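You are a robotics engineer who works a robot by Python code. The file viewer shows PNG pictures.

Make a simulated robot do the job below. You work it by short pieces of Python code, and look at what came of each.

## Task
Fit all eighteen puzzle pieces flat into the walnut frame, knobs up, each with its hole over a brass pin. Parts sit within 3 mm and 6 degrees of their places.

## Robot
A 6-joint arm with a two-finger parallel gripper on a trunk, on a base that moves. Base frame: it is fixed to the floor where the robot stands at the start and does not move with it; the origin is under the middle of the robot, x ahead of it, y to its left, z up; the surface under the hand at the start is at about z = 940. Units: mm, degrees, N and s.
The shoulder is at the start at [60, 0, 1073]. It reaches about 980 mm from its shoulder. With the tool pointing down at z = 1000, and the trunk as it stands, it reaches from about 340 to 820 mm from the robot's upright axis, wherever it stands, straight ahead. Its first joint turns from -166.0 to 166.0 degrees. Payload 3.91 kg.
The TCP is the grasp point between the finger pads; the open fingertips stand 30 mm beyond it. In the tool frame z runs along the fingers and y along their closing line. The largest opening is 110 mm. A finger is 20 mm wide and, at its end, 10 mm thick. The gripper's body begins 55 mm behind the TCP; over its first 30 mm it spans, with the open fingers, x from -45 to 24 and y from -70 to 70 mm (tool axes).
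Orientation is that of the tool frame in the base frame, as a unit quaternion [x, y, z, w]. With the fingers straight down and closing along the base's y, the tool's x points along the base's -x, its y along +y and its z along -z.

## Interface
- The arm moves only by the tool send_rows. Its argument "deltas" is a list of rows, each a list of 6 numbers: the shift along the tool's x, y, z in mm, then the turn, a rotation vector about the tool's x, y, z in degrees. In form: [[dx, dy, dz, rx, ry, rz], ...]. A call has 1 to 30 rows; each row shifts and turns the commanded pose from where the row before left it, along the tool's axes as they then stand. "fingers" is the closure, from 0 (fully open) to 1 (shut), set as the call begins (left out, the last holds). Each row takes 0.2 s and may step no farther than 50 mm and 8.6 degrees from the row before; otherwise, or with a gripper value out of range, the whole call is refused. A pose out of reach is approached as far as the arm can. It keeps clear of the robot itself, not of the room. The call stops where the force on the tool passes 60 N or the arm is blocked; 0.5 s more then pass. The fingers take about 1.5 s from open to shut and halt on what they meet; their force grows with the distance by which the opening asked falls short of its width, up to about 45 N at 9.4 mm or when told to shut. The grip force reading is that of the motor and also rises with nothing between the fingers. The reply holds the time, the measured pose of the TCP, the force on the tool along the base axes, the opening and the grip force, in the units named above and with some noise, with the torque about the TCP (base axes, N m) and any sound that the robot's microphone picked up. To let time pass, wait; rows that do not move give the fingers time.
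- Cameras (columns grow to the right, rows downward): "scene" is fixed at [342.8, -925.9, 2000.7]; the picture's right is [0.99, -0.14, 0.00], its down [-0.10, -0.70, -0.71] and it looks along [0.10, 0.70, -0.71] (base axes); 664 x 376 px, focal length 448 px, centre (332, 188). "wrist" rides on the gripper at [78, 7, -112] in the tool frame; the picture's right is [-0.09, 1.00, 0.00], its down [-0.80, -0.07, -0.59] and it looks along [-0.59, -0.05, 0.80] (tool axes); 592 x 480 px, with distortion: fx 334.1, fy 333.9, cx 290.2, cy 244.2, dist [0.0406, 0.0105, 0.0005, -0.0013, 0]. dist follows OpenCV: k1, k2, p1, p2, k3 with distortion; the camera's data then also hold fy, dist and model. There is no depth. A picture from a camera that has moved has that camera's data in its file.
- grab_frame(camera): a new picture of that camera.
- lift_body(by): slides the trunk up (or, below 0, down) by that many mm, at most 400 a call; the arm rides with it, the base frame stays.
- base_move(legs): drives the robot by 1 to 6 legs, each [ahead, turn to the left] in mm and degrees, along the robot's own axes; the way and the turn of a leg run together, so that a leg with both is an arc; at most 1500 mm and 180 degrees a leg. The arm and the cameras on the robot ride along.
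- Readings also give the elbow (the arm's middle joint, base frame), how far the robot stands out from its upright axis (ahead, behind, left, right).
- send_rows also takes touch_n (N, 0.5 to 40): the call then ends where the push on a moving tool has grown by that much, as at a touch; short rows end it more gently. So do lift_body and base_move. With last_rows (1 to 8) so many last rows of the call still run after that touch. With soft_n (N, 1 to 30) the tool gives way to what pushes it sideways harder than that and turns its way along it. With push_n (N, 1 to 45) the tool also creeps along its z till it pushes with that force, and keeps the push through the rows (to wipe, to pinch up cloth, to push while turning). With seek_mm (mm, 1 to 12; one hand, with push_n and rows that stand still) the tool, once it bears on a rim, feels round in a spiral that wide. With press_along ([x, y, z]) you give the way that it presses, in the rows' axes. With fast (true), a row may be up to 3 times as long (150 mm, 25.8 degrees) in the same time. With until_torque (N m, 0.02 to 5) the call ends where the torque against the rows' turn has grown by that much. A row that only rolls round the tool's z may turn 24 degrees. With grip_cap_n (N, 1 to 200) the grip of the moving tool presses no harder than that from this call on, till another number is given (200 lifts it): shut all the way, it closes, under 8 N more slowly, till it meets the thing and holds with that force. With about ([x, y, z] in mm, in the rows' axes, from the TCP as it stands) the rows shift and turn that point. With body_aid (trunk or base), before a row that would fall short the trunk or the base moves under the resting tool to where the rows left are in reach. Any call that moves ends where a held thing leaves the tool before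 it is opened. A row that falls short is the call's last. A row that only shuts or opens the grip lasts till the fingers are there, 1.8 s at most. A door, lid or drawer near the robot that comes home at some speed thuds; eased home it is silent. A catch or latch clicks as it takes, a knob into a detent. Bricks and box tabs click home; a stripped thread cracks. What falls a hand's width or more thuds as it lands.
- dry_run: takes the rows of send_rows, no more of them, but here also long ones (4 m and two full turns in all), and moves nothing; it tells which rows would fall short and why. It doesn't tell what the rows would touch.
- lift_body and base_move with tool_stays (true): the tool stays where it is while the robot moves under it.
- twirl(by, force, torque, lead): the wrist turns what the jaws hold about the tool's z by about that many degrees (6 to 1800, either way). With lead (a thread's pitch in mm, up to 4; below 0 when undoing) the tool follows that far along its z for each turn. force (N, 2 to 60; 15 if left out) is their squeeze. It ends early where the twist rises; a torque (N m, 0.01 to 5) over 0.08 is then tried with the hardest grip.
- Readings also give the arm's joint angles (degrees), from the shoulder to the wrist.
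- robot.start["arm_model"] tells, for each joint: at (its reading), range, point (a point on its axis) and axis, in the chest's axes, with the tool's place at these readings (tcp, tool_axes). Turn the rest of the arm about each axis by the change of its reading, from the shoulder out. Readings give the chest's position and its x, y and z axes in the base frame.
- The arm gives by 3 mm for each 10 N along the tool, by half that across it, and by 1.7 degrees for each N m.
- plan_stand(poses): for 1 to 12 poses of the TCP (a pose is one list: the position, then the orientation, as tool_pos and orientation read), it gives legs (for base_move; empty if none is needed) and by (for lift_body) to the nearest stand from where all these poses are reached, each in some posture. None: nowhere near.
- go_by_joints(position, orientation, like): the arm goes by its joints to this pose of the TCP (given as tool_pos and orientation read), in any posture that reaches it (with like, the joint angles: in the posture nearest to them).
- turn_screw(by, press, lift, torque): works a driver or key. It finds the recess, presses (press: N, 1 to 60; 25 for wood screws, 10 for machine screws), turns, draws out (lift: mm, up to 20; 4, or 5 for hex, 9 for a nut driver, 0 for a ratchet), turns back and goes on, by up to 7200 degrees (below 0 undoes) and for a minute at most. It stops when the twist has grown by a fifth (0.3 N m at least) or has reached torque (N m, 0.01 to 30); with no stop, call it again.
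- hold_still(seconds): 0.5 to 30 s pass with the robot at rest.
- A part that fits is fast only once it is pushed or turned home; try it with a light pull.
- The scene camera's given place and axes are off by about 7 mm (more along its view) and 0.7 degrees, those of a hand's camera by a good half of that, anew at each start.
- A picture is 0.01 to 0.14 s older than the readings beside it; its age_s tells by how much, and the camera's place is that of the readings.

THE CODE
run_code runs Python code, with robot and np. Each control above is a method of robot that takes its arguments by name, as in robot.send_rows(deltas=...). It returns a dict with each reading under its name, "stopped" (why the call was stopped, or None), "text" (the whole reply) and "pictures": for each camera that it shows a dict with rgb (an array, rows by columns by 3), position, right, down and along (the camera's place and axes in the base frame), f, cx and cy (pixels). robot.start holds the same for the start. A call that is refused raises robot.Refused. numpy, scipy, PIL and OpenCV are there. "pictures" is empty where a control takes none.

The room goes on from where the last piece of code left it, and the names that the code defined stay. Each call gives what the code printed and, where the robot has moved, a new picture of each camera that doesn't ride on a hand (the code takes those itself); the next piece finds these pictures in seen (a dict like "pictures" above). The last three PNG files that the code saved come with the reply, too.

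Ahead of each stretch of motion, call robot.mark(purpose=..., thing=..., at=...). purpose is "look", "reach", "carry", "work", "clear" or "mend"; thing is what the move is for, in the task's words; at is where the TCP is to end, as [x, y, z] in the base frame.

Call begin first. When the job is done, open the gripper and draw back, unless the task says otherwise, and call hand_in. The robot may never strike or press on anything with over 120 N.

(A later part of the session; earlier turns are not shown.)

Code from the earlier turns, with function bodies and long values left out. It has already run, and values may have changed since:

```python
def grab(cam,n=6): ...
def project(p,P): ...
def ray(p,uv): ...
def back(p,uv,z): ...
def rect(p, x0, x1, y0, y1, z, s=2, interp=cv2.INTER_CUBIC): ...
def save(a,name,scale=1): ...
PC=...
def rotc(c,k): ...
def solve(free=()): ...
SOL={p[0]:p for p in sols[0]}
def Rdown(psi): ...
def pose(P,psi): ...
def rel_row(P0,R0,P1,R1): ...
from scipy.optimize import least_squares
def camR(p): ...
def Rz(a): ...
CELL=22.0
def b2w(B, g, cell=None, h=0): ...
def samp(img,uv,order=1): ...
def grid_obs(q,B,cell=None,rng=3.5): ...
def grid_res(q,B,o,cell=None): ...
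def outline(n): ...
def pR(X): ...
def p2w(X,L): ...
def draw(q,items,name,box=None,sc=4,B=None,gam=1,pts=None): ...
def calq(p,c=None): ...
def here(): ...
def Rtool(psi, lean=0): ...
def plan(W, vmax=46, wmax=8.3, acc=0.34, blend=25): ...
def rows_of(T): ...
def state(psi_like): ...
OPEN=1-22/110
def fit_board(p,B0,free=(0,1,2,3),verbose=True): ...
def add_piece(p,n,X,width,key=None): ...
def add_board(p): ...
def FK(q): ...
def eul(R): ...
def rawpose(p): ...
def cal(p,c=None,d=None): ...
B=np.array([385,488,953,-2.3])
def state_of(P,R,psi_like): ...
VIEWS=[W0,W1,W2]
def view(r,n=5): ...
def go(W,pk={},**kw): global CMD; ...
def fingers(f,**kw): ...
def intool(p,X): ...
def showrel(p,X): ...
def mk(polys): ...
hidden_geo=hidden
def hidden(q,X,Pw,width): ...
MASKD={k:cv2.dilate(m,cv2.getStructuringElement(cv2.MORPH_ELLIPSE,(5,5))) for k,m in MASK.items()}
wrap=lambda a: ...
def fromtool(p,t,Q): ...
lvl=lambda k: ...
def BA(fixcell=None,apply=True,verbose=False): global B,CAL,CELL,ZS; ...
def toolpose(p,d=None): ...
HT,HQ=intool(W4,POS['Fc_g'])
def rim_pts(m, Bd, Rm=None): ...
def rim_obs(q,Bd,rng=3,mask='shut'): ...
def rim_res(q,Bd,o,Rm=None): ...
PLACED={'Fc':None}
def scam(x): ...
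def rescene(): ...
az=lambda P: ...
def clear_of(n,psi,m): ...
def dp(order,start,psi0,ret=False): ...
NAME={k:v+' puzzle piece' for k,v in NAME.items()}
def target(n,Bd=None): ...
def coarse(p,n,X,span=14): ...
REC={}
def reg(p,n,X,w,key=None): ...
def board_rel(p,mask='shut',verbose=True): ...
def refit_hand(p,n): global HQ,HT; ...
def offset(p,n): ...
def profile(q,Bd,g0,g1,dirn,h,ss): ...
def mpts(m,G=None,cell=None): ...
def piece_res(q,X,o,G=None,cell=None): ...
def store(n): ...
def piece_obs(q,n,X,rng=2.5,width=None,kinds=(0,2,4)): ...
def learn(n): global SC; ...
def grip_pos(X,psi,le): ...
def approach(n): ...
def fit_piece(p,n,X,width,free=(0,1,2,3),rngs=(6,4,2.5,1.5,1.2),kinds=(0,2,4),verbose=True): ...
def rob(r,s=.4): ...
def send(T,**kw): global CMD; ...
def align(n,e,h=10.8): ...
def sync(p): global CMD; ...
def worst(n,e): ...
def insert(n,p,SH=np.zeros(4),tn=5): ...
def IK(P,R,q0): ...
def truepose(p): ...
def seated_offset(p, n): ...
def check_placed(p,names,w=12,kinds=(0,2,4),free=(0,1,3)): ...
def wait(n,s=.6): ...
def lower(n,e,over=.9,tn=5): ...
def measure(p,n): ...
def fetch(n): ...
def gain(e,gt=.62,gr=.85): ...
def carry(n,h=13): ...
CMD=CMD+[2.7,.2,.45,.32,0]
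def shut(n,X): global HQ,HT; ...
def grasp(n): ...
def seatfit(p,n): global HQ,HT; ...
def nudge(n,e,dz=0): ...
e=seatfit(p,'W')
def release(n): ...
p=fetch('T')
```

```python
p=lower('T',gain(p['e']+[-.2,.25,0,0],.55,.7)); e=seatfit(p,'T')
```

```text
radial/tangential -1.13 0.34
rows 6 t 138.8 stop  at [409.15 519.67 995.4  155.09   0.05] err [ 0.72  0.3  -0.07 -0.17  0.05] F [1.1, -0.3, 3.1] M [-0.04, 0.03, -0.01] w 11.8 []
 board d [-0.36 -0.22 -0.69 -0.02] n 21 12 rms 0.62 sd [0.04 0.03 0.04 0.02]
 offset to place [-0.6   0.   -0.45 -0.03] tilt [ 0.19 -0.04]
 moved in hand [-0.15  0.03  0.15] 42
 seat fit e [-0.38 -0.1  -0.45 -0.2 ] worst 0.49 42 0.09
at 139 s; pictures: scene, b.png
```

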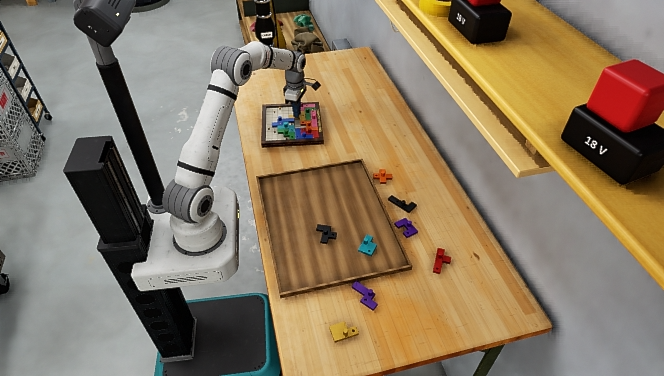

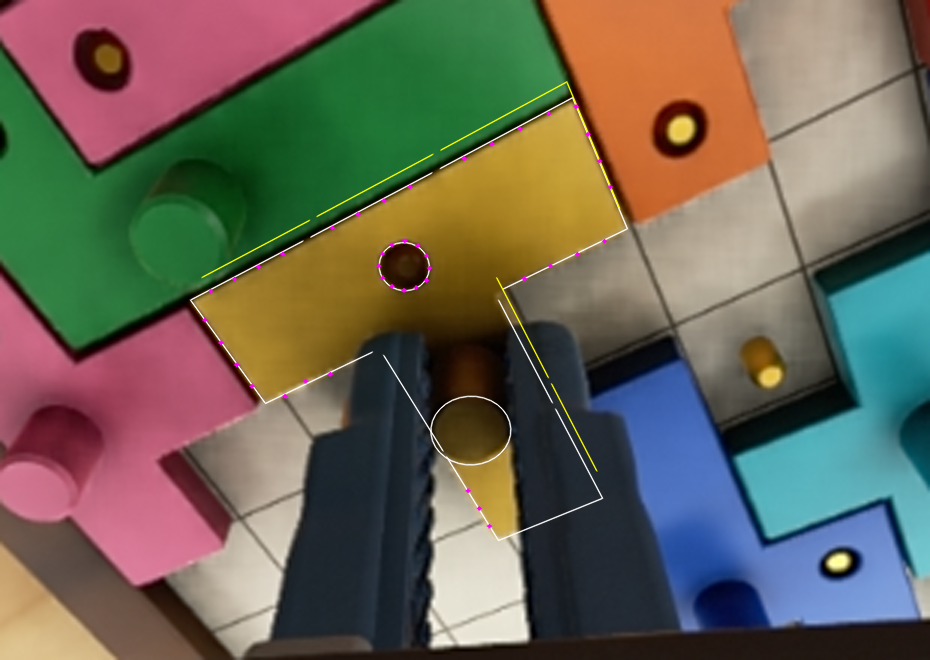

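```python
release('T'); CMD=CMD+[.2,.1,-.5,-.15,0]; p=fetch('Pc')
```

```text
fingers t 139.6 None at [408.94 519.57 994.75 155.15   0.04] -0.18 F [0.1, 0.2, -0.4] w 21.5 0.2
 board d [-0.57 -0.31  0.01  0.07] n 21 12 rms 0.54 sd [0.03 0.03 0.04 0.02]
  T off [0.3  0.14 0.   0.03] 43 0.15
rows 19 t 143.8 stop None at [ 559.7  -131.62 1012.92  135.24   -0.06] err [-0.19  0.4  -2.24  0.24 -0.06] -0.11 F [-0.1, -0.3, 0.3] w 21.5 0.0 []
 fit Pc [ 560.49 -132.51  955.18   55.56] n 40 res 0.09 0.256
 vs scene [ 0.5 -0.4  0.   0.4]
rows 4 t 145.0 stop None at [ 561.39 -131.89  988.12  135.17   -0.07] err [ 0.93  0.73 -1.16  0.17 -0.07] -0.1 F [0.5, 0.3, 0.0] w 21.5 0.0 []
   in tool [-0.6   1.43 33.45] [-79.73  -0.07   0.1 ]
rows 3 t 146.1 stop  at [ 560.11 -133.67  988.59  135.17   -0.11] err [ 0.87 -0.53 -0.69  0.17 -0.11] F [-0.4, 0.0, 1.1] M [-0.06, -0.03, 0.01] w 11.6 []
 fit Pc [ 559.75 -133.41  954.66   55.91] n 40 res 0.159 0.339
   in tool [-0.5   0.15 33.93] [-79.27  -0.11   0.15]
 fit Pc [ 560.02 -133.63  955.68   56.02] n 40 res 0.124 0.274
rows 24 t 151.3 stop  at [ 388.57  564.89 1009.22  166.79   -0.22] err [ 0.18 -0.48 -0.72  0.02 -0.22] F [-0.1, 0.5, -1.0] M [0.02, 0.01, 0.03] w 11.6 []
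 in-hand refit [ 0.25 -0.09  0.6   0.07] this picture alone [ 0.16  0.07 -0.09] 39 0.28
 board d [-0.61 -0.34 -0.07  0.03] n 40 10 rms 0.61 sd [0.04 0.02 0.05 0.02]
 offset to place [ -1.19   0.22 -12.95   0.09] tilt [-0.34 -0.04]
  Fc off [-0.34 -0.04  0.    0.13] 44 0.09
  Lg off [ 0.13 -0.03  0.   -0.12] 20 0.09
  Nb off [-0.04 -0.24  0.    0.07] 54 0.12
  Zo off [0.32 0.47 0.   0.69] 23 0.25
  Yp off [-0.27  0.4   0.   -0.54] 46 0.22
  W off [-0.16  0.46  0.    0.24] 17 0.07
  T off [0.25 0.03 0.   0.15] 50 0.13
at 151 s; pictures: scene, c.png, b.png, a.png
```

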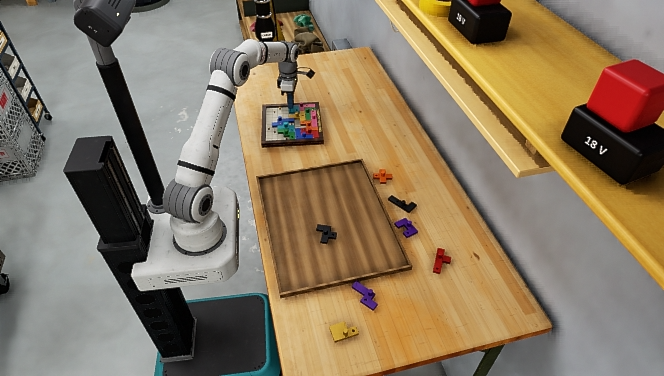

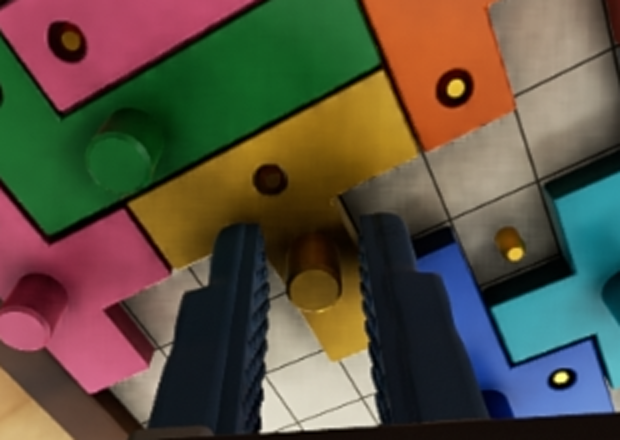

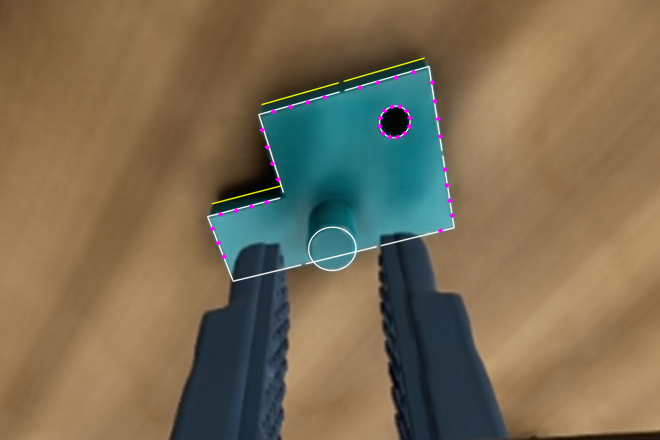

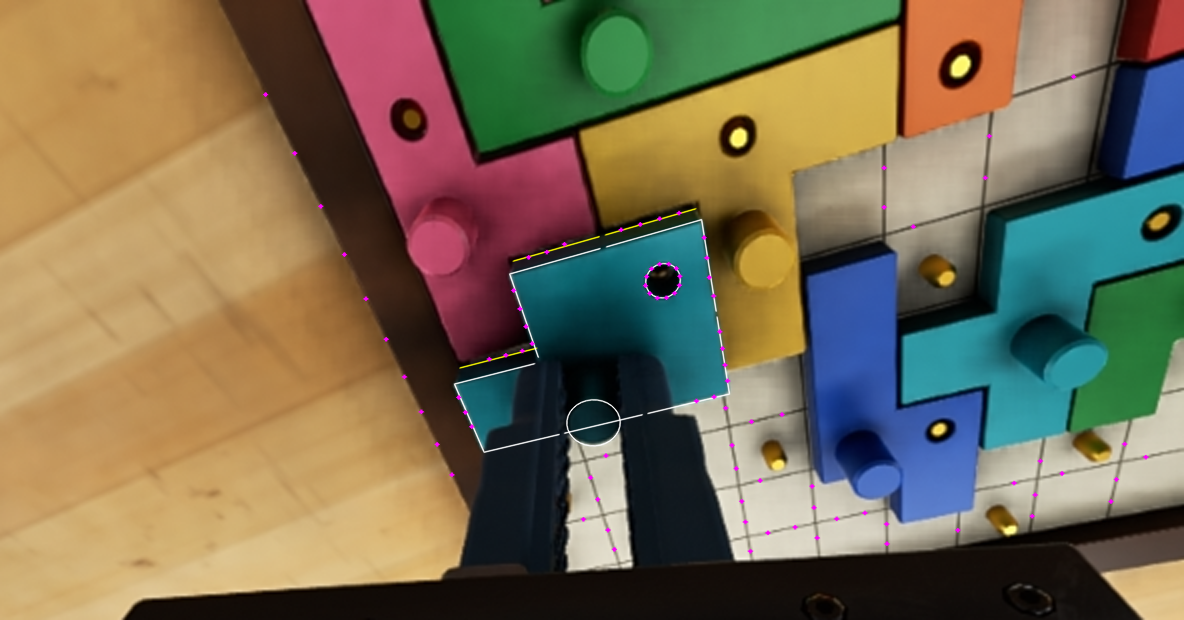

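```python
p=lower('Pc',gain(p['e']+[-.1,.1,0,0],.65,.75)); e=seatfit(p,'Pc')
```

```text
radial/tangential -0.37 1.27
rows 6 t 152.9 stop  at [387.77 565.06 996.43 166.81  -0.28] err [ 0.24 -0.49  0.33 -0.04 -0.28] F [-0.2, -1.5, 1.5] M [0.01, 0.0, 0.04] w 11.6 []
 board d [ 0.55  0.11 -0.22  0.06] n 32 10 rms 0.55 sd [0.04 0.02 0.05 0.02]
 offset to place [ 0.69  0.45 -0.3   0.1 ] tilt [-0.25 -0.12]
 moved in hand [ 0.04  0.23 -0.09] 39
 seat fit e [ 0.73  0.21 -0.3   0.22] worst 0.87 39 0.11
at 153 s; pictures: scene, b.png
```

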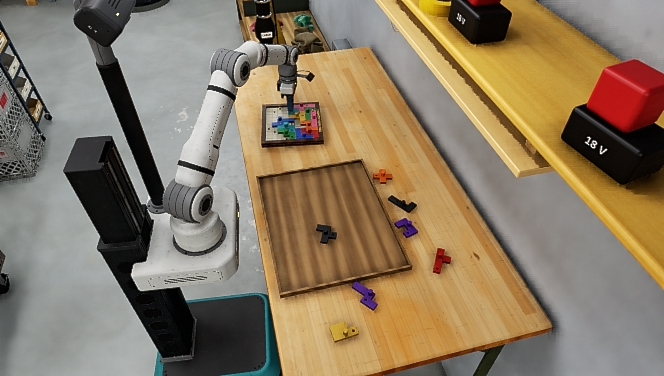

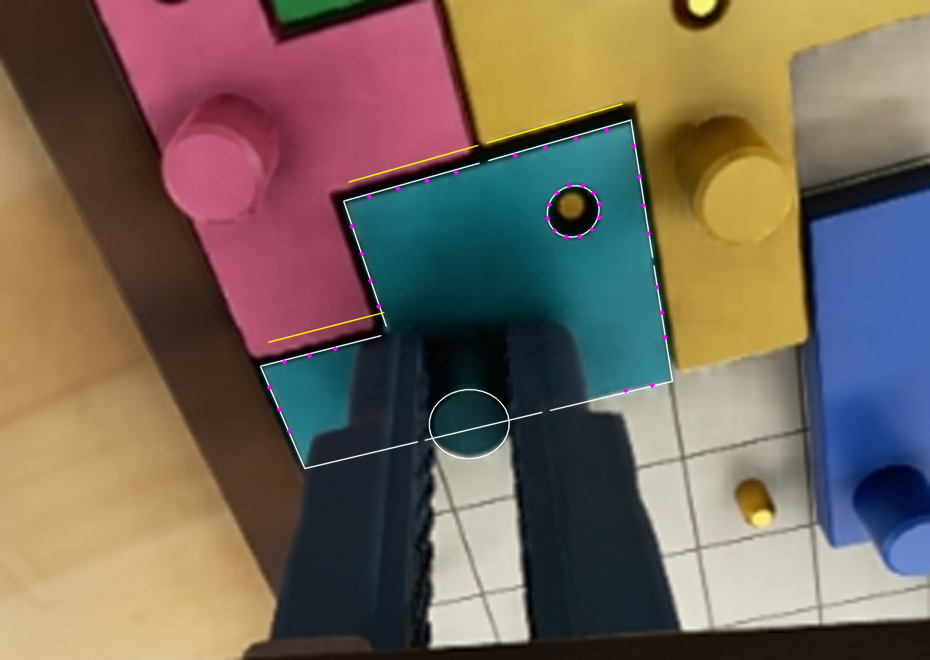

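```python
p=nudge('Pc',np.array([.8,0,0,.15]),.1)
```

```text
rows 3 t 153.6 stop  at [388.3  564.48 996.36 166.78  -0.22] err [-0.03 -1.06  0.16 -0.21 -0.22] F [-0.8, -0.4, 2.6] M [0.02, 0.01, 0.03] w 11.6 []
 board d [ 0.43 -0.53 -0.18  0.03] n 32 10 rms 0.76 sd [0.04 0.02 0.05 0.02]
 seat fit e [ 0.13  0.19 -0.19  0.19] worst 0.34 40 0.12
at 154 s; pictures: scene, b.png
```

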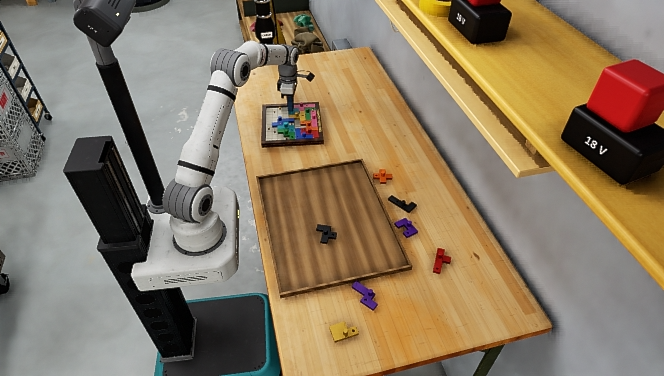

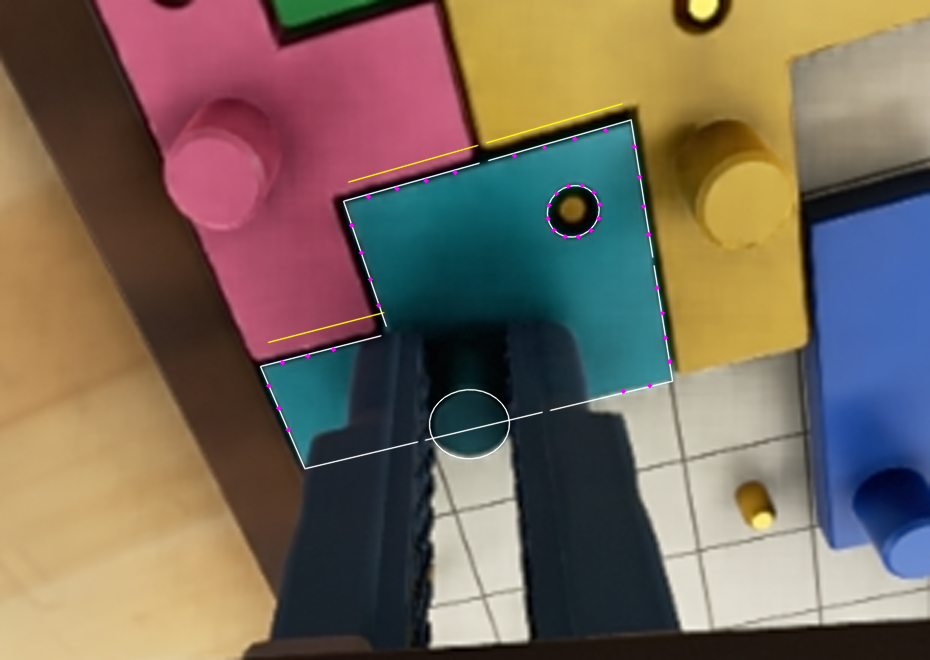

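```python
release('Pc'); p=approach('Lk')
X,o=fit_piece(p,'Lk',REC['Lk']['X'],22,rngs=(3,2,1.5),kinds=(0,1,2)); draw(calq(p),[('Lk',X)],'a.png',sc=5,pts=o[:,5:7],gam=.6);
```

```text
fingers t 154.6 None at [388.24 565.27 993.94 166.75  -0.27] 0.1 F [0.1, 0.0, -0.3] w 21.7 0.1
 board d [ 0.09  0.05 -0.75 -0.02] n 28 9 rms 0.57 sd [0.04 0.02 0.05 0.02]
  Pc off [-0.26 -0.25  0.   -0.06] 36 0.19
rows 19 t 158.9 stop None at [ 709.36    7.71 1007.77  140.2    -0.06] err [-0.99 -1.67 -1.83  0.2  -0.06] -0.3 F [-0.3, -0.2, 0.1] w 21.7 0.0 []
 fit Lk [710.66   9.76 949.19 -50.79] n 49 res 0.152 0.268
 vs scene [0.3 0.4 0.  1. ]
 fit Lk [710.65   9.77 949.16 -50.79] n 50 res 0.11 0.218
at 159 s; pictures: scene, c.png, b.png, a.png
```

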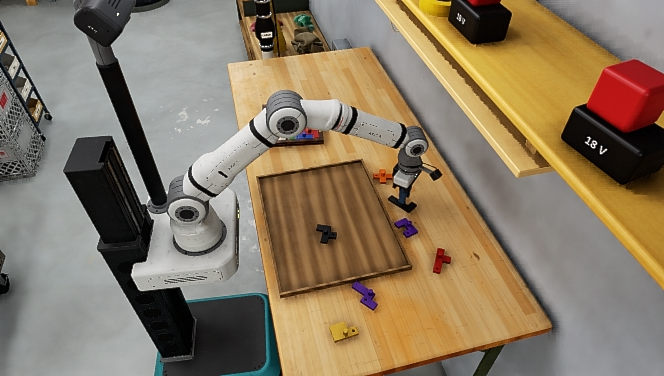

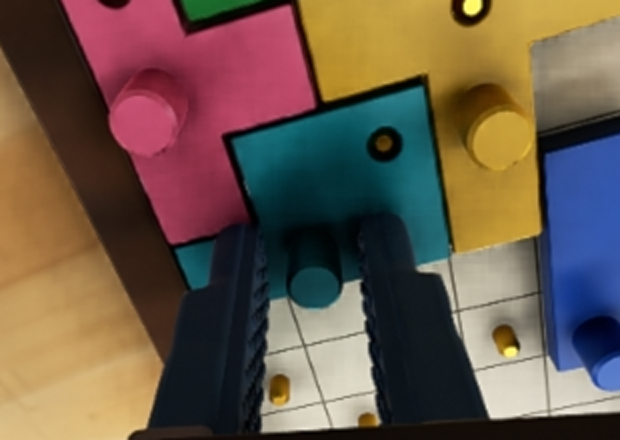

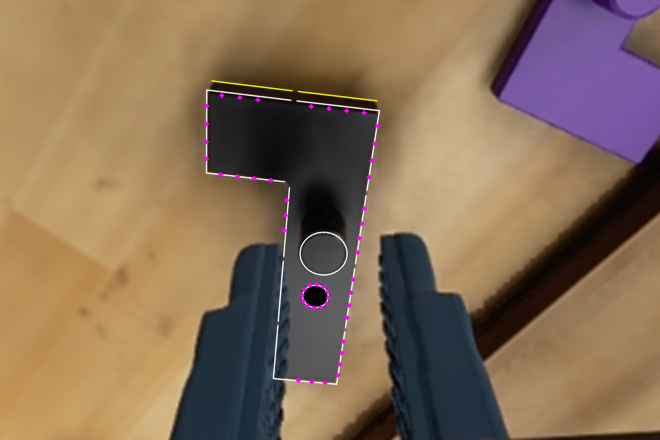

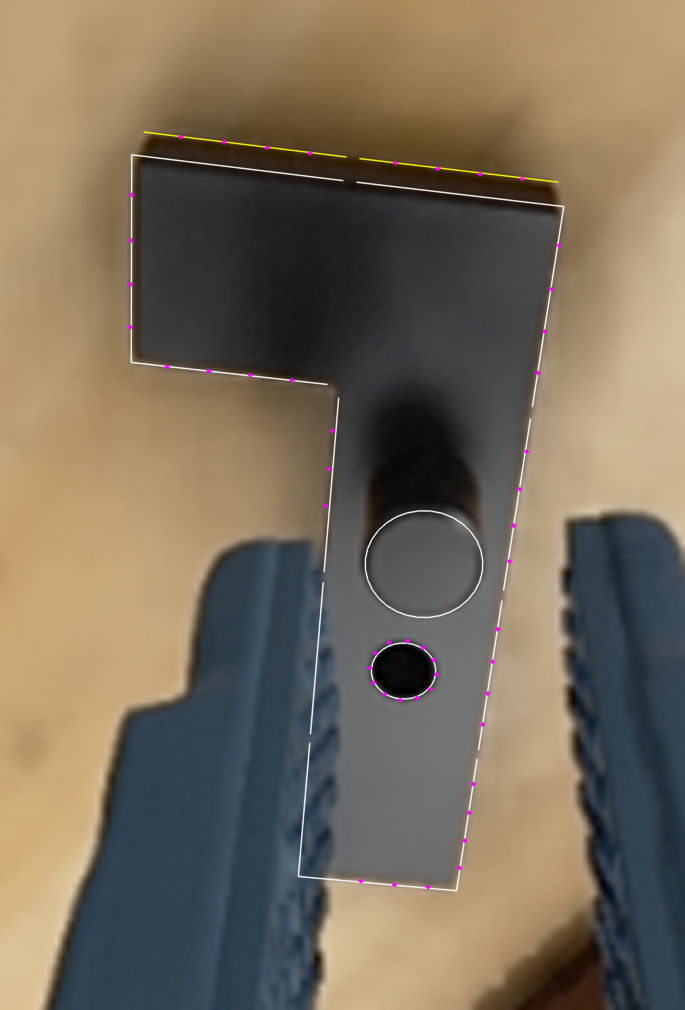

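```python
fit_piece_=fit_piece
def fit_piece(p,n,X,width,free=(0,1,2,3),rngs=(6,4,2.5,1.5,1.2),kinds=None,verbose=True):
    return fit_piece_(p,n,X,width,free,rngs,kinds or ((0,1,2) if n=='Lk' else (0,1,2,4) if n=='Fk' else (0,2,4)),verbose)
grasp('Lk'); learn('Lk'); draw(calq(REC['Lk']['grip']),[('Lk',REC['Lk']['Xg'])],'b.png',sc=4,pts=REC['Lk']['og'][:,5:7],gam=.6)
p=carry('Lk'); store('Lk'); check_placed(p,list(PLACED));
```

```text
rows 4 t 160.2 stop None at [711.15   8.56 983.22 140.19  -0.11] err [ 0.02 -2.07 -0.3   0.19 -0.11] -0.32 F [1.1, 0.8, -0.6] w 21.7 0.1 []
   in tool [-1.58 -0.27 34.12] [169.01  -0.11   0.32]
rows 3 t 161.3 stop  at [711.01  10.54 982.58 140.21  -0.19] err [ 0.67 -1.27 -0.94  0.21 -0.19] F [0.7, -0.2, 1.4] M [0.0, 0.02, -0.01] w 11.8 []
 fit Lk [711.27  10.46 949.1  -50.73] n 31 res 0.057 0.162
   in tool [ 0.14  0.05 33.48] [169.07  -0.19   0.25]
 fit Lk [711.27  10.45 949.12 -50.73] n 31 res 0.058 0.161
rows 24 t 166.4 stop  at [ 322.76  589.03 1006.37    8.5     0.08] err [ 0.12 -1.07 -3.12  0.05  0.08] F [0.4, 0.2, -0.8] M [0.01, -0.03, -0.03] w 11.8 []
 in-hand refit [-0.01 -0.01  0.05  0.01] this picture alone [-0.08  0.01  0.06] 23 0.2
 board d [-0.14 -1.   -0.57 -0.01] n 41 12 rms 0.64 sd [0.04 0.04 0.07 0.02]
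 offset to place [ -0.3    0.11 -10.5    0.08] tilt [ 0.21 -0.24]
  Fc off [-0.08 -0.18  0.    0.14] 46 0.12
  Zr off [ 0.09  0.09  0.   -0.29] 13 0.14
  Nb off [ 0.06 -0.23  0.    0.05] 57 0.08
  V off [ 2.01 -0.34  0.    0.63] 13 0.57
  T off [ 0.24 -0.23  0.   -0.19] 13 0.04
at 166 s; pictures: scene, b.png, a.png
```

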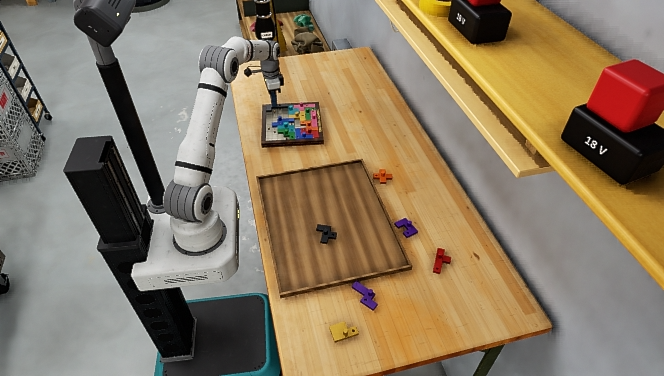

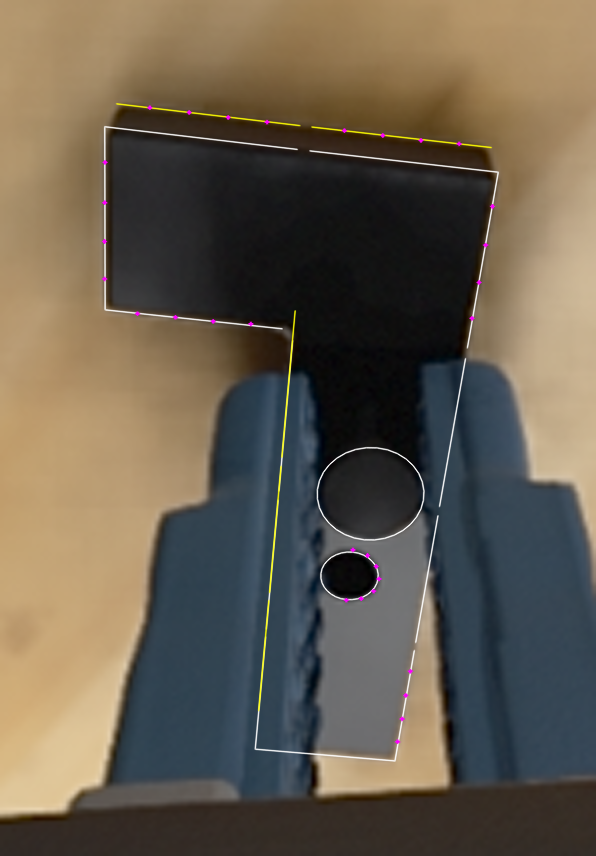

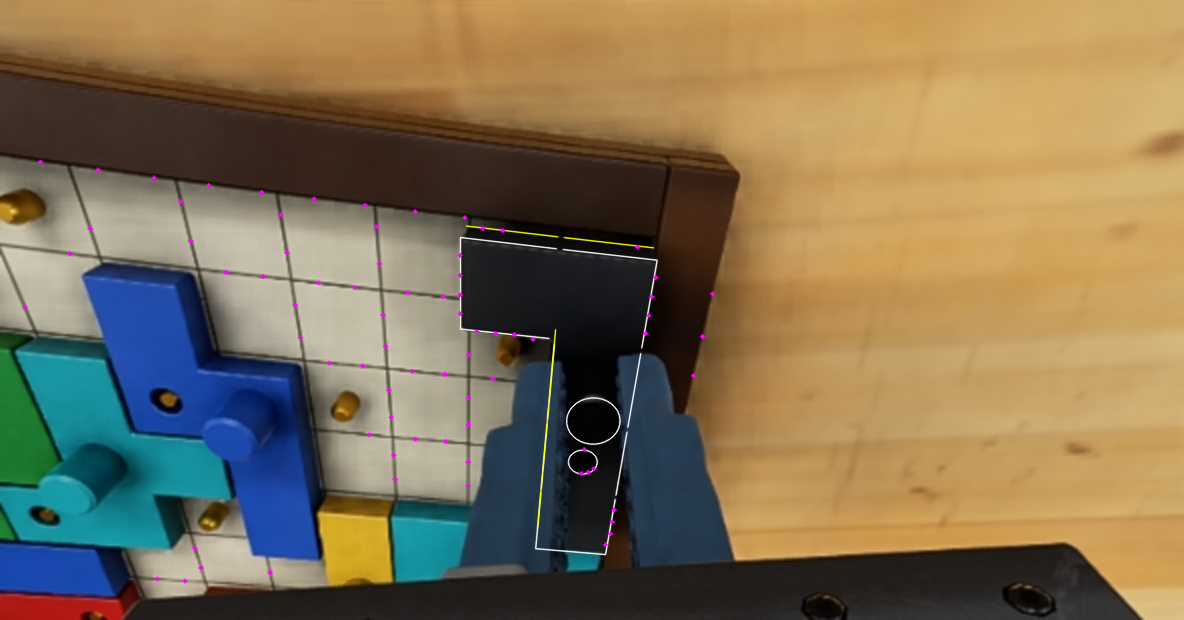

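```python
p=lower('Lk',gain(p['e']+[-.05,0,0,0],.65,.75),over=.3); e=seatfit(p,'Lk')
```

```text
radial/tangential -0.04 0.36
rows 6 t 168.0 stop  at [322.64 588.91 996.83   8.57   0.12] err [ 0.22 -1.27 -1.86  0.06  0.12] F [-0.4, 0.3, -1.1] M [0.05, 0.01, 0.02] w 11.8 []
 board d [-0.2  -0.24 -0.61  0.01] n 35 11 rms 0.69 sd [0.05 0.05 0.09 0.03]
 offset to place [-0.28  0.91 -1.01  0.03] tilt [ 0.32 -0.26]
 moved in hand [-0.01  0.02  0.05] 28
 seat fit e [-0.18  0.85 -1.01 -0.04] worst 0.88 27 0.11
at 168 s; pictures: scene, b.png
```

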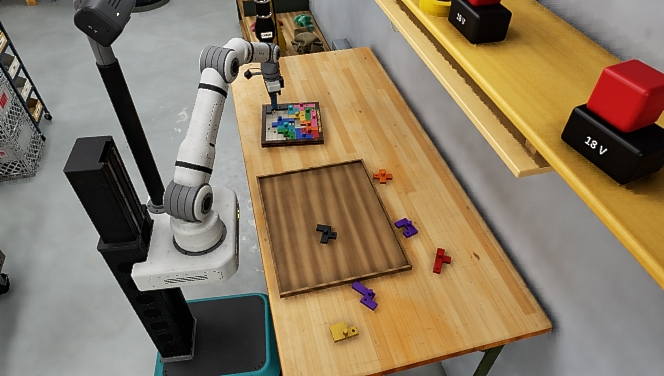

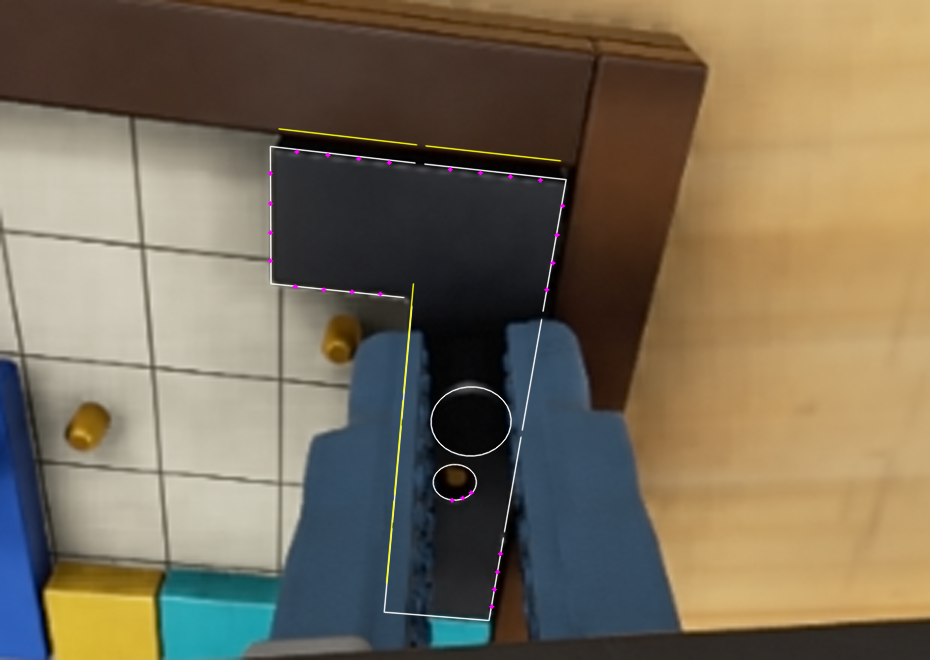

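```python
p=nudge('Lk',np.array([-.3,.9,0,0]),-1.7)
```

```text
rows 3 t 168.6 stop  at [322.07 590.47 996.46   8.49   0.04] err [-0.05 -0.61 -0.53 -0.01  0.04] F [0.0, -3.3, 0.8] M [-0.1, 0.08, 0.02] w 11.8 []
 board d [-0.05 -0.2  -0.47 -0.05] n 34 13 rms 0.97 sd [0.05 0.04 0.09 0.03]
 seat fit e [ 0.64 -0.56 -0.49 -0.42] worst 1.08 27 0.13
at 169 s; pictures: scene, b.png
```

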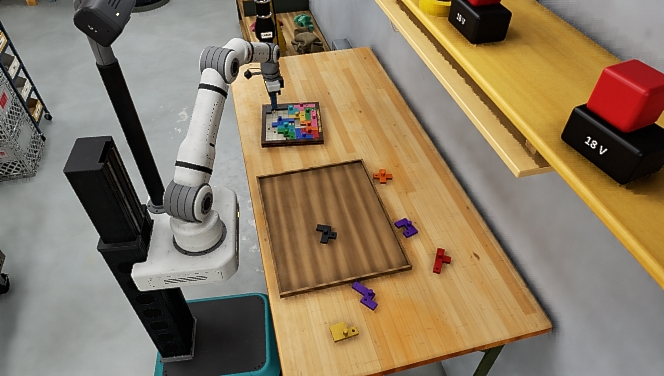

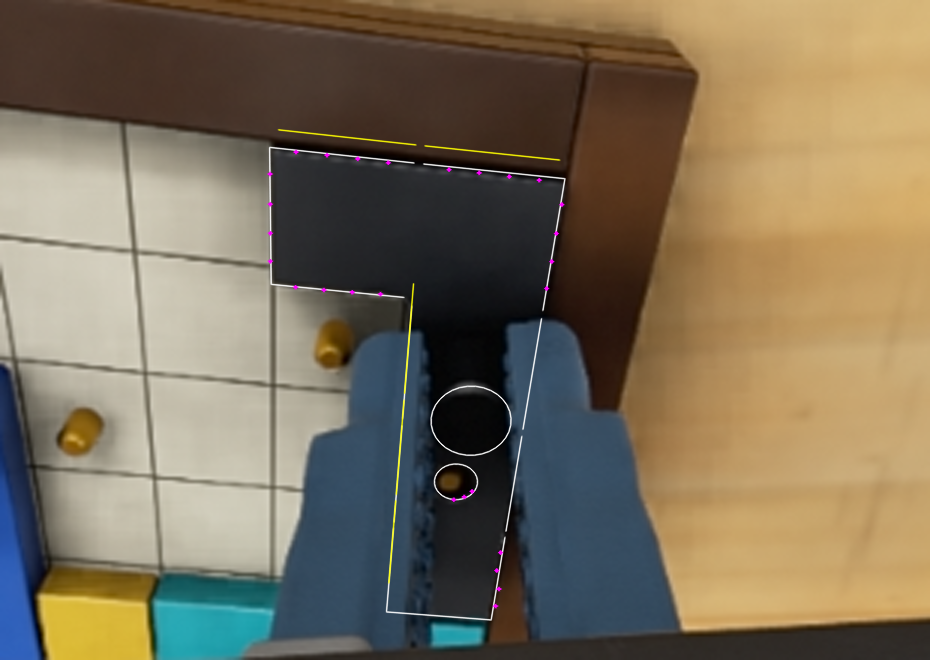

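```python
carry.__defaults__=(14,)
release('Lk'); CMD=CMD+[.1,-.6,-.9,0,0]; p=fetch('X')
```

```text
rows 3 t 169.8 stop  at [322.19 590.6  995.76   8.55   0.09] err [ 0.08  0.02 -1.23  0.05  0.09] F [0.5, -0.2, -1.0] M [-0.01, -0.01, -0.02] w 21.9 []
 board d [ 0.18 -0.18 -0.01 -0.03] n 33 13 rms 0.93 sd [0.05 0.05 0.09 0.03]
  Lk off [-0.42  0.49  0.    0.13] 40 0.15
rows 17 t 173.7 stop None at [ 674.53  153.73 1008.73   14.88    0.17] err [-1.42 -0.18 -0.87 -0.12  0.17] 0.08 F [-0.5, -0.2, 0.0] w 21.9 0.1 []
 fit X [675.48 153.72 949.57  -9.39] n 41 res 0.159 0.199
 vs scene [-0.3 -0.2  0.   2.2]
rows 4 t 174.9 stop None at [676.53 155.03 982.15  14.83   0.21] err [ 0.17  1.19 -0.88 -0.17  0.21] 0.01 F [0.7, -0.2, 0.6] w 21.9 0.0 []
   in tool [ 1.14 -1.14 33.05] [-24.41   0.21  -0.01]
rows 3 t 176.0 stop  at [675.39 153.59 982.33  14.89   0.16] err [-0.35  0.97 -0.7  -0.11  0.16] F [-0.1, -0.2, 0.7] M [0.05, -0.02, 0.01] w 11.7 []
 fit X [675.67 153.71 949.1   -9.62] n 40 res 0.132 0.309
   in tool [-0.21  0.01 33.23] [-24.52   0.16  -0.04]
 fit X [675.46 153.67 949.64  -9.58] n 40 res 0.166 0.316
rows 20 t 180.4 stop  at [ 319.69  546.03 1010.03  -67.86   -0.06] err [-0.9  -0.11 -0.22  0.12 -0.06] F [-0.9, -0.2, -0.7] M [-0.01, 0.0, 0.0] w 11.7 []
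 in-hand refit [-0.02 -0.09  0.21  0.09] this picture alone [ 0.05 -0.07  0.08] 41 0.12
 board d [-0.43 -0.24 -0.69  0.1 ] n 4 20 rms 1.25 sd [0.07 0.09 0.19 0.05]
 offset to place [  0.35  -0.34 -14.68   0.04] tilt [ 0.29 -0.09]
  Lg off [ 0.62  0.51  0.   -1.85] 34 0.2
  I off [-2.25  0.48  0.   -4.07] 19 0.17
  Yp off [0.95 0.15 0.   0.08] 29 0.27
  T off [ 1.28 -0.12  0.    0.13] 40 0.21
  Pc off [ 0.82 -0.75  0.   -0.08] 48 0.37
  Lk off [ 0.18  0.7   0.   -0.67] 39 0.12
at 180 s; pictures: scene, c.png, b.png, a.png
```

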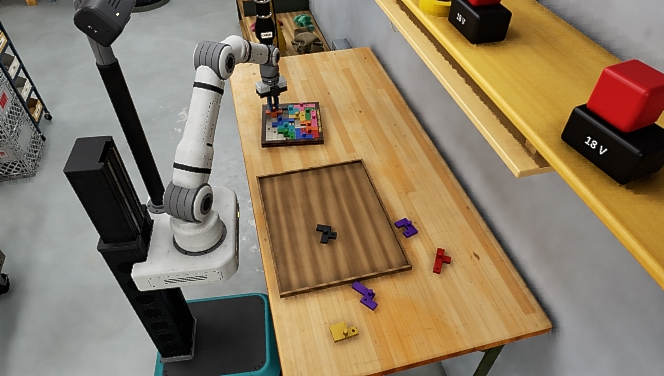

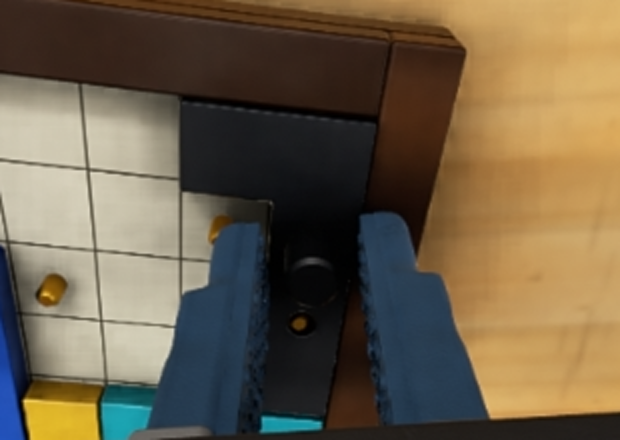

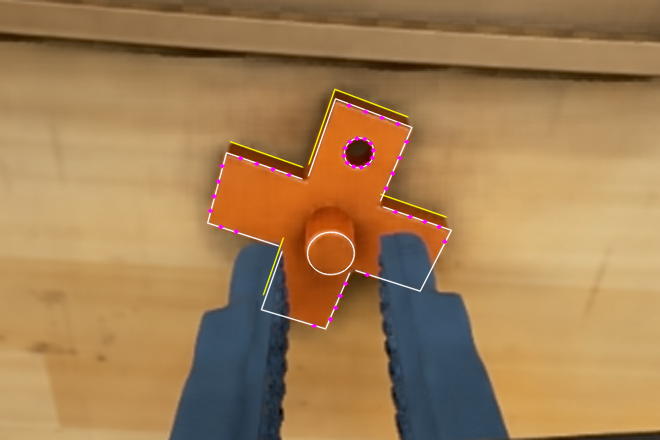

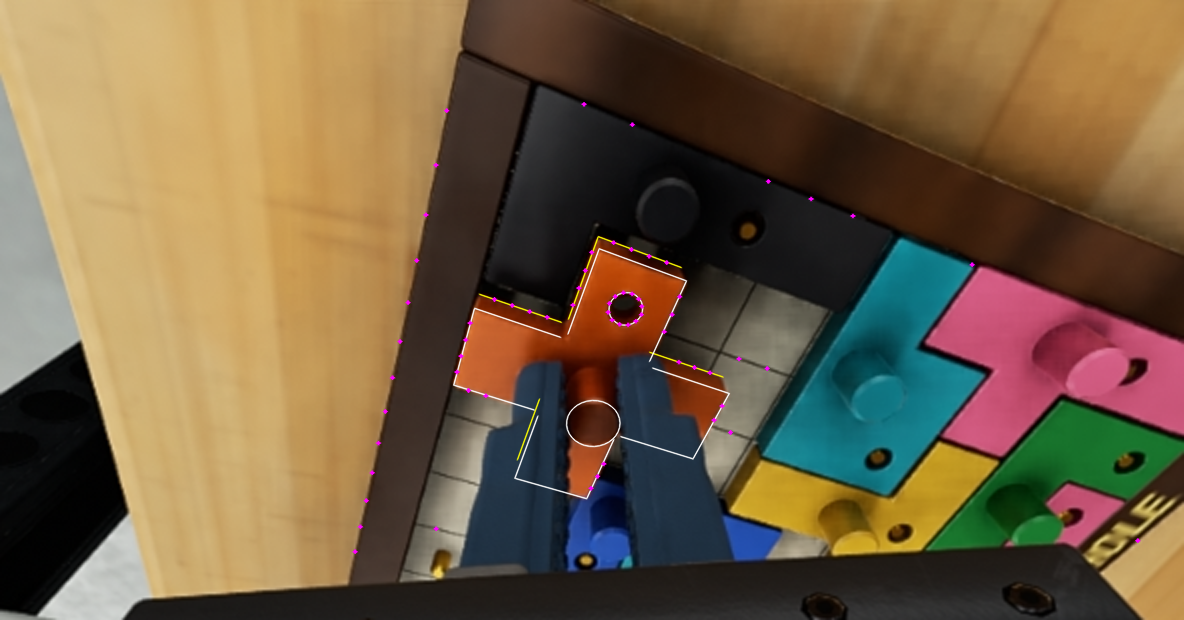

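```python
OFF={'Fc':[-.28,0,0,.05],'Zr':[.2,.3,0,.15],'Lg':[.05,0,0,-.15],'I':[-.25,.35,0,0],'Nb':[-.05,-.2,0,.1],'V':[0,-.4,0,-.17],'Zo':[.25,.45,0,.05],'Yp':[-.33,.3,0,-.35],'W':[-.25,.52,0,.6],'T':[.27,.05,0,.1],'Pc':[-.2,-.22,0,-.1],'Lk':[-.42,.5,0,.13]}
def grid_obs(q,B,cell=None,rng=3.5,mask='shut'):
    img=q['rgb']; H,Wd=img.shape[:2]; out=[]; occ={c for n in PLACED for c in SOL[n][3]}
    segs=[((i+.5,j+o),(0,1)) for i in range(8) for j in range(10) for o in(-.28,0,.28) if (i,j) not in occ and (i+1,j) not in occ]+[((i+o,j+.5),(1,0)) for i in range(9) for j in range(9) for o in(-.28,0,.28) if (i,j) not in occ and (i,j+1) not in occ]
    ts=np.linspace(-.12,.12,11); ss=np.arange(-rng-2.5,rng+2.51,.25)
    for g,d in segs:
        G=np.array(g)+ts[:,None]*np.array(d); Pw=b2w(B,G,cell)
        if ((Pw-q['position'])@q['along']).min()<30: continue
        uv=project(q,Pw)
        if uv.min()<7 or uv[:,0].max()>Wd-8 or uv[:,1].max()>H-8 or samp(MASKD[mask],uv,0).any(): continue
        t=uv[-1]-uv[0]; t/=np.linalg.norm(t); n=np.array([-t[1],t[0]])
        c=samp(img,uv[:,None]+ss[None,:,None]*n); y=c.mean(0)@[.3,.59,.11]
        k=10+np.argmin(y[10:-10]); e=c[:,k-10:k+11][:,[0,1,-2,-1]]
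        if e.min()<40 or ((e.max(-1)-e.min(-1))/e.max(-1)).max()>.3 or (e[...,0]-e[...,2]).mean()<3: continue
        yy=y[k-10:k+11]
        if abs(yy[0]-yy[-1])>.15*yy[0]: continue
        dd=np.linspace(yy[:3].mean(),yy[-3:].mean(),21)-yy
        if dd.max()<.1*yy[0]: continue
        w_=np.clip(dd-.25*dd.max(),0,None); s=(w_*ss[k-10:k+11]).sum()/w_.sum()
        out.append(np.r_[g,uv[5]+s*n,n])
    return np.array(out).reshape(-1,6)
def unocc(q,n,X,o,Bd,held):
    Pw=p2w(X,mpts(o[:,:5])); h=np.zeros(len(o),bool)
    for m in PLACED:
        if m!=n: h|=hidden_geo(q,target(m,Bd),Pw,None)
    if held is not None:
        hn,Xh=held; M=pR(Xh); Cl=(q['position']-Xh[:3])@M; L=(Pw-Xh[:3])@M
        for z in(0,-5,-9.6):
            Q=L+(Cl-L)*np.clip((z-L[:,2])/(Cl[2]-L[:,2]),0,1)[:,None]
            for c in PC[hn][1]: h|=(abs(Q[:,:2]-np.array(c)*CELL).max(1)<CELL/2+1.5)
    return o[~h]
HELD='X'
def board_rel(p,mask='shut',verbose=True):
    q=calq(p); X=B.copy(); occ={c for n in PLACED for c in SOL[n][3]}|set(SOL[HELD][3]); w=12 if mask=='shut' else 22; held=(HELD,fromtool(p,HT,HQ))
    for rng in(3,2):
        o=grid_obs(q,X,rng=rng,mask=mask); ro=rim_obs(q,X,rng,mask)
        ro=ro[[r[4]==1 or not any((int(np.clip(np.floor(r[0]+.5+s),0,8)),int(np.clip(np.floor(r[1]+.5+s),0,9))) in occ for s in(-.45,.45)) for r in ro]] if len(ro) else ro
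        po={}
        for m in OFF:
            if m==HELD: continue
            Xm=target(m,X)+OFF[m]; a=piece_obs(q,m,Xm,rng-.6,w,(2,) if rng==3 else (0,2,4))
            if len(a): po[m]=unocc(q,m,Xm,a,X,held)
        def f(x):
            return np.concatenate([rob(grid_res(q,x,o),.3)/.15,rob(rim_res(q,x,ro),.3)/.4,(x-B)/[.6,.6,.6,.08]]+[rob(piece_res(q,target(m,x)+OFF[m],a),.3)/np.where(a[:,4]==2,.8,1.5) for m,a in po.items()])
        r=least_squares(f,X); X=r.x
    sd=np.sqrt(np.diag(np.linalg.inv(r.jac.T@r.jac)))
    if verbose: print(' board d',(X-B).round(2),'n',len(o),len(ro),sum(map(len,po.values())),'rms',r.fun.std().round(2),'sd',sd.round(2))
    p['Bv']=X; p['go']=o; p['ro']=ro
    return X
e=offset(p,'X'); check_placed(p,list(PLACED))
draw(calq(p),[('X',fromtool(p,HT,HQ))],'a.png',box=[0,592,0,310],sc=2,pts=np.vstack([p['go'][:,2:4],p['ro'][:,5:7]]));
```

```text
board d [-0.39  0.26  0.26 -0.02] n 10 14 210 rms 0.24 sd [0.06 0.05 0.09 0.03]
 offset to place [  0.51   0.3  -13.73  -0.08] tilt [ 0.29 -0.09]
  Lg off [-0.4   0.34  0.   -1.51] 35 0.22
  I off [-3.05  0.56  0.   -3.57] 20 0.19
  Yp off [-0.16  0.02  0.    0.16] 29 0.16
  T off [ 0.42 -0.01  0.    0.18] 40 0.12
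  Pc off [ 0.71  0.03  0.   -1.86] 44 0.42
  Lk off [-0.15  0.27  0.   -0.53] 40 0.09
at 180 s; pictures: a.png
```

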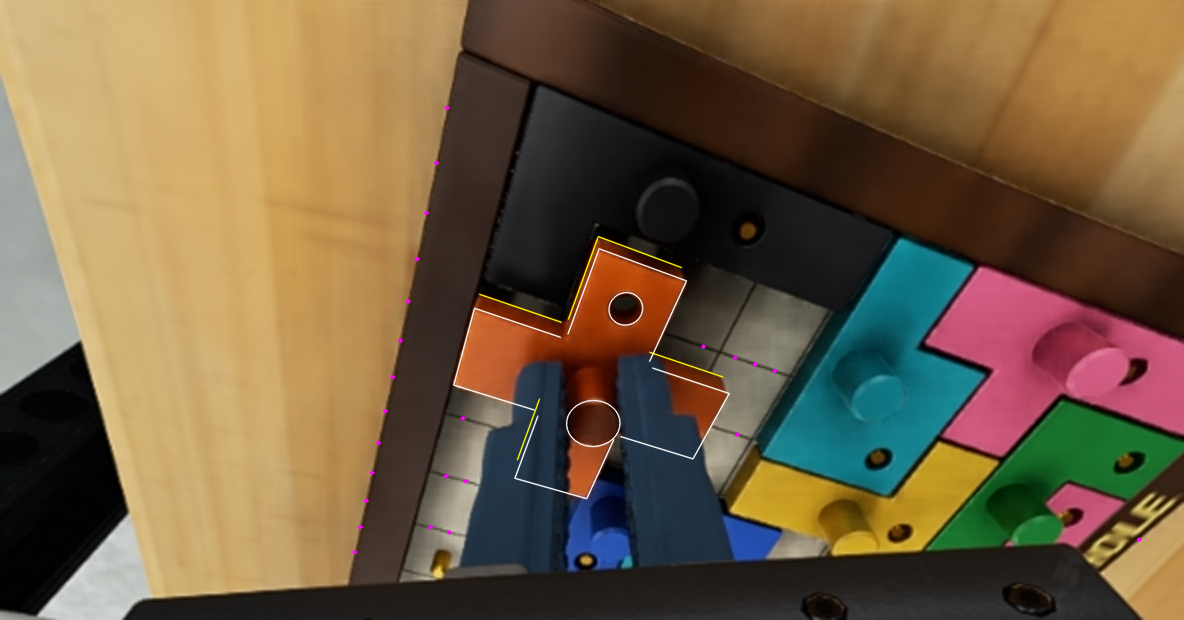

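```python
def check_placed(p,names,w=12,kinds=(0,2,4),free=(0,1,3)):
    X=o=None; q=calq(p); held=(HELD,fromtool(p,HT,HQ)) if w==12 else None; free=list(free)
    for n in names:
        T=target(n,p['Bv']); X=T+OFF.get(n,0); X0=X.copy()
        for rng in(2,1.4,1.2):
            o=piece_obs(q,n,X,rng,w,kinds)
            if len(o): o=unocc(q,n,X,o,p['Bv'],held if n!=HELD else None)
            def f(x):
                Y=X.copy();Y[free]=x; return np.r_[rob(piece_res(q,Y,o),.3),(x-X0[free])*.15]
            X[free]=least_squares(f,X[free]).x
        if len(o)>19: print(' ',n,'off',(X-T).round(2),len(o),np.median(abs(piece_res(q,X,o))).round(2))
    return X,o
p=lower('X',gain(e+[-.15,.15,0,0],.6,.7)); e=seatfit(p,'X')
```

```text
radial/tangential 0.56 -0.13
rows 6 t 182.1 stop  at [320.39 547.2  995.92 -67.92   0.16] err [-0.45  0.74  0.31  0.12  0.16] F [-0.5, -2.8, 2.8] M [-0.11, 0.01, 0.03] w 11.7 []
 board d [-0.59  0.42 -0.62 -0.04] n 11 12 180 rms 0.26 sd [0.06 0.06 0.09 0.03]
 offset to place [-0.31 -0.53 -0.51 -0.04] tilt [ 0. -0.]
 moved in hand [-0.07 -0.14 -0.08] 40
 seat fit e [-0.29 -0.3  -0.51  0.02] worst 0.42 40 0.16
at 182 s; pictures: scene, b.png
```

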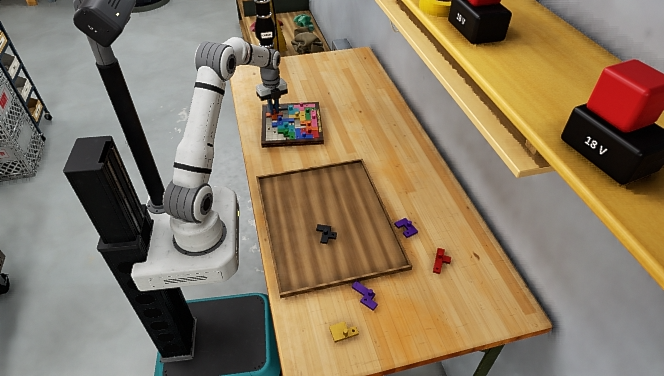

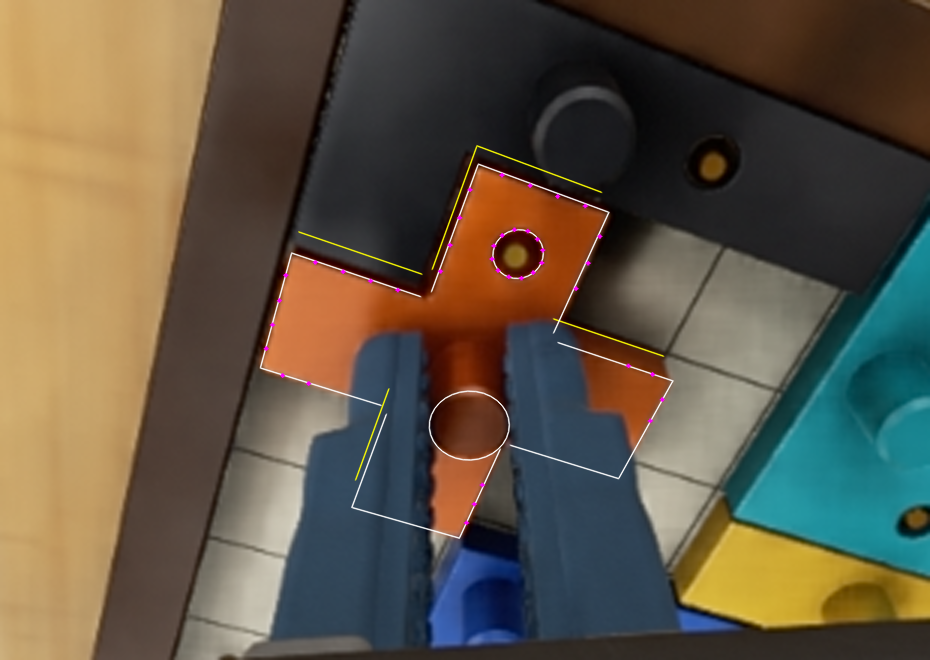

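```python
def fetch(n):
    global HELD
    approach(n); grasp(n); HELD=n; learn(n); p=carry(n); check_placed(p,list(PLACED)); return p
release('X'); OFF['X']=PLACED['X']; p=fetch('Yr')
```

```text
rows 3 t 183.5 stop  at [320.38 546.91 993.61 -67.87   0.09] err [-0.38  0.87 -2.01  0.17  0.09] F [0.5, -0.1, -0.1] M [0.0, -0.02, -0.02] w 21.8 []
 board d [ 0.38 -0.03 -0.07 -0.02] n 5 12 177 rms 0.23 sd [0.06 0.06 0.11 0.05]
  X off [ 0.04  0.19  0.   -0.05] 35 0.14
rows 24 t 188.8 stop None at [ 765.47 -203.31 1006.74  -50.25   -0.31] err [-0.09  2.24 -2.86 -0.25 -0.31] 0.02 F [0.0, 0.3, -0.2] w 21.8 0.1 []
 fit Yr [ 762.62 -204.56  948.08   64.39] n 31 res 0.097 0.4
 vs scene [-3.1  1.4  0.   0.9]
rows 4 t 189.9 stop None at [ 763.18 -204.38  982.87  -49.82   -0.24] err [ 0.71  0.92 -1.16  0.18 -0.24] 0.05 F [-0.9, -0.5, 1.0] w 21.8 0.1 []
   in tool [ 0.07 -0.82 33.77] [114.11  -0.24  -0.05]
fingers t 191.0 None at [ 763.2  -203.81  981.98  -49.76   -0.25] -0.01 F [-1.2, 0.2, -0.1] w 11.8 25.6
 fit Yr [ 762.74 -204.82  949.1    67.18] n 31 res 0.136 0.423
   in tool [-0.62 -1.   32.88] [116.94  -0.25   0.01]
 fit Yr [ 762.77 -204.87  948.93   67.22] n 31 res 0.142 0.368
rows 27 t 196.5 stop  at [ 296.39  505.07 1008.33  -29.51    0.15] err [-0.34  1.22 -1.56 -0.08  0.15] F [1.2, -0.3, -1.1] M [0.02, -0.01, 0.04] w 11.8 []
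 in-hand refit [ 0.14 -0.1  -0.17 -0.06] this picture alone [ 1.58 -0.61 -2.08] 25 0.16
 board d [ 0.4   0.2  -0.27  0.01] n 25 22 146 rms 0.29 sd [0.04 0.03 0.05 0.02]
 offset to place [  0.52  -0.89 -12.55   0.3 ] tilt [-0.27 -0.31]
  Pc off [-0.11 -0.17  0.   -0.72] 22 0.11
  Lk off [-0.38  0.46  0.   -0.14] 42 0.14
  X off [0.19 0.34 0.   0.12] 46 0.21
at 197 s; pictures: scene, c.png, b.png, a.png
```

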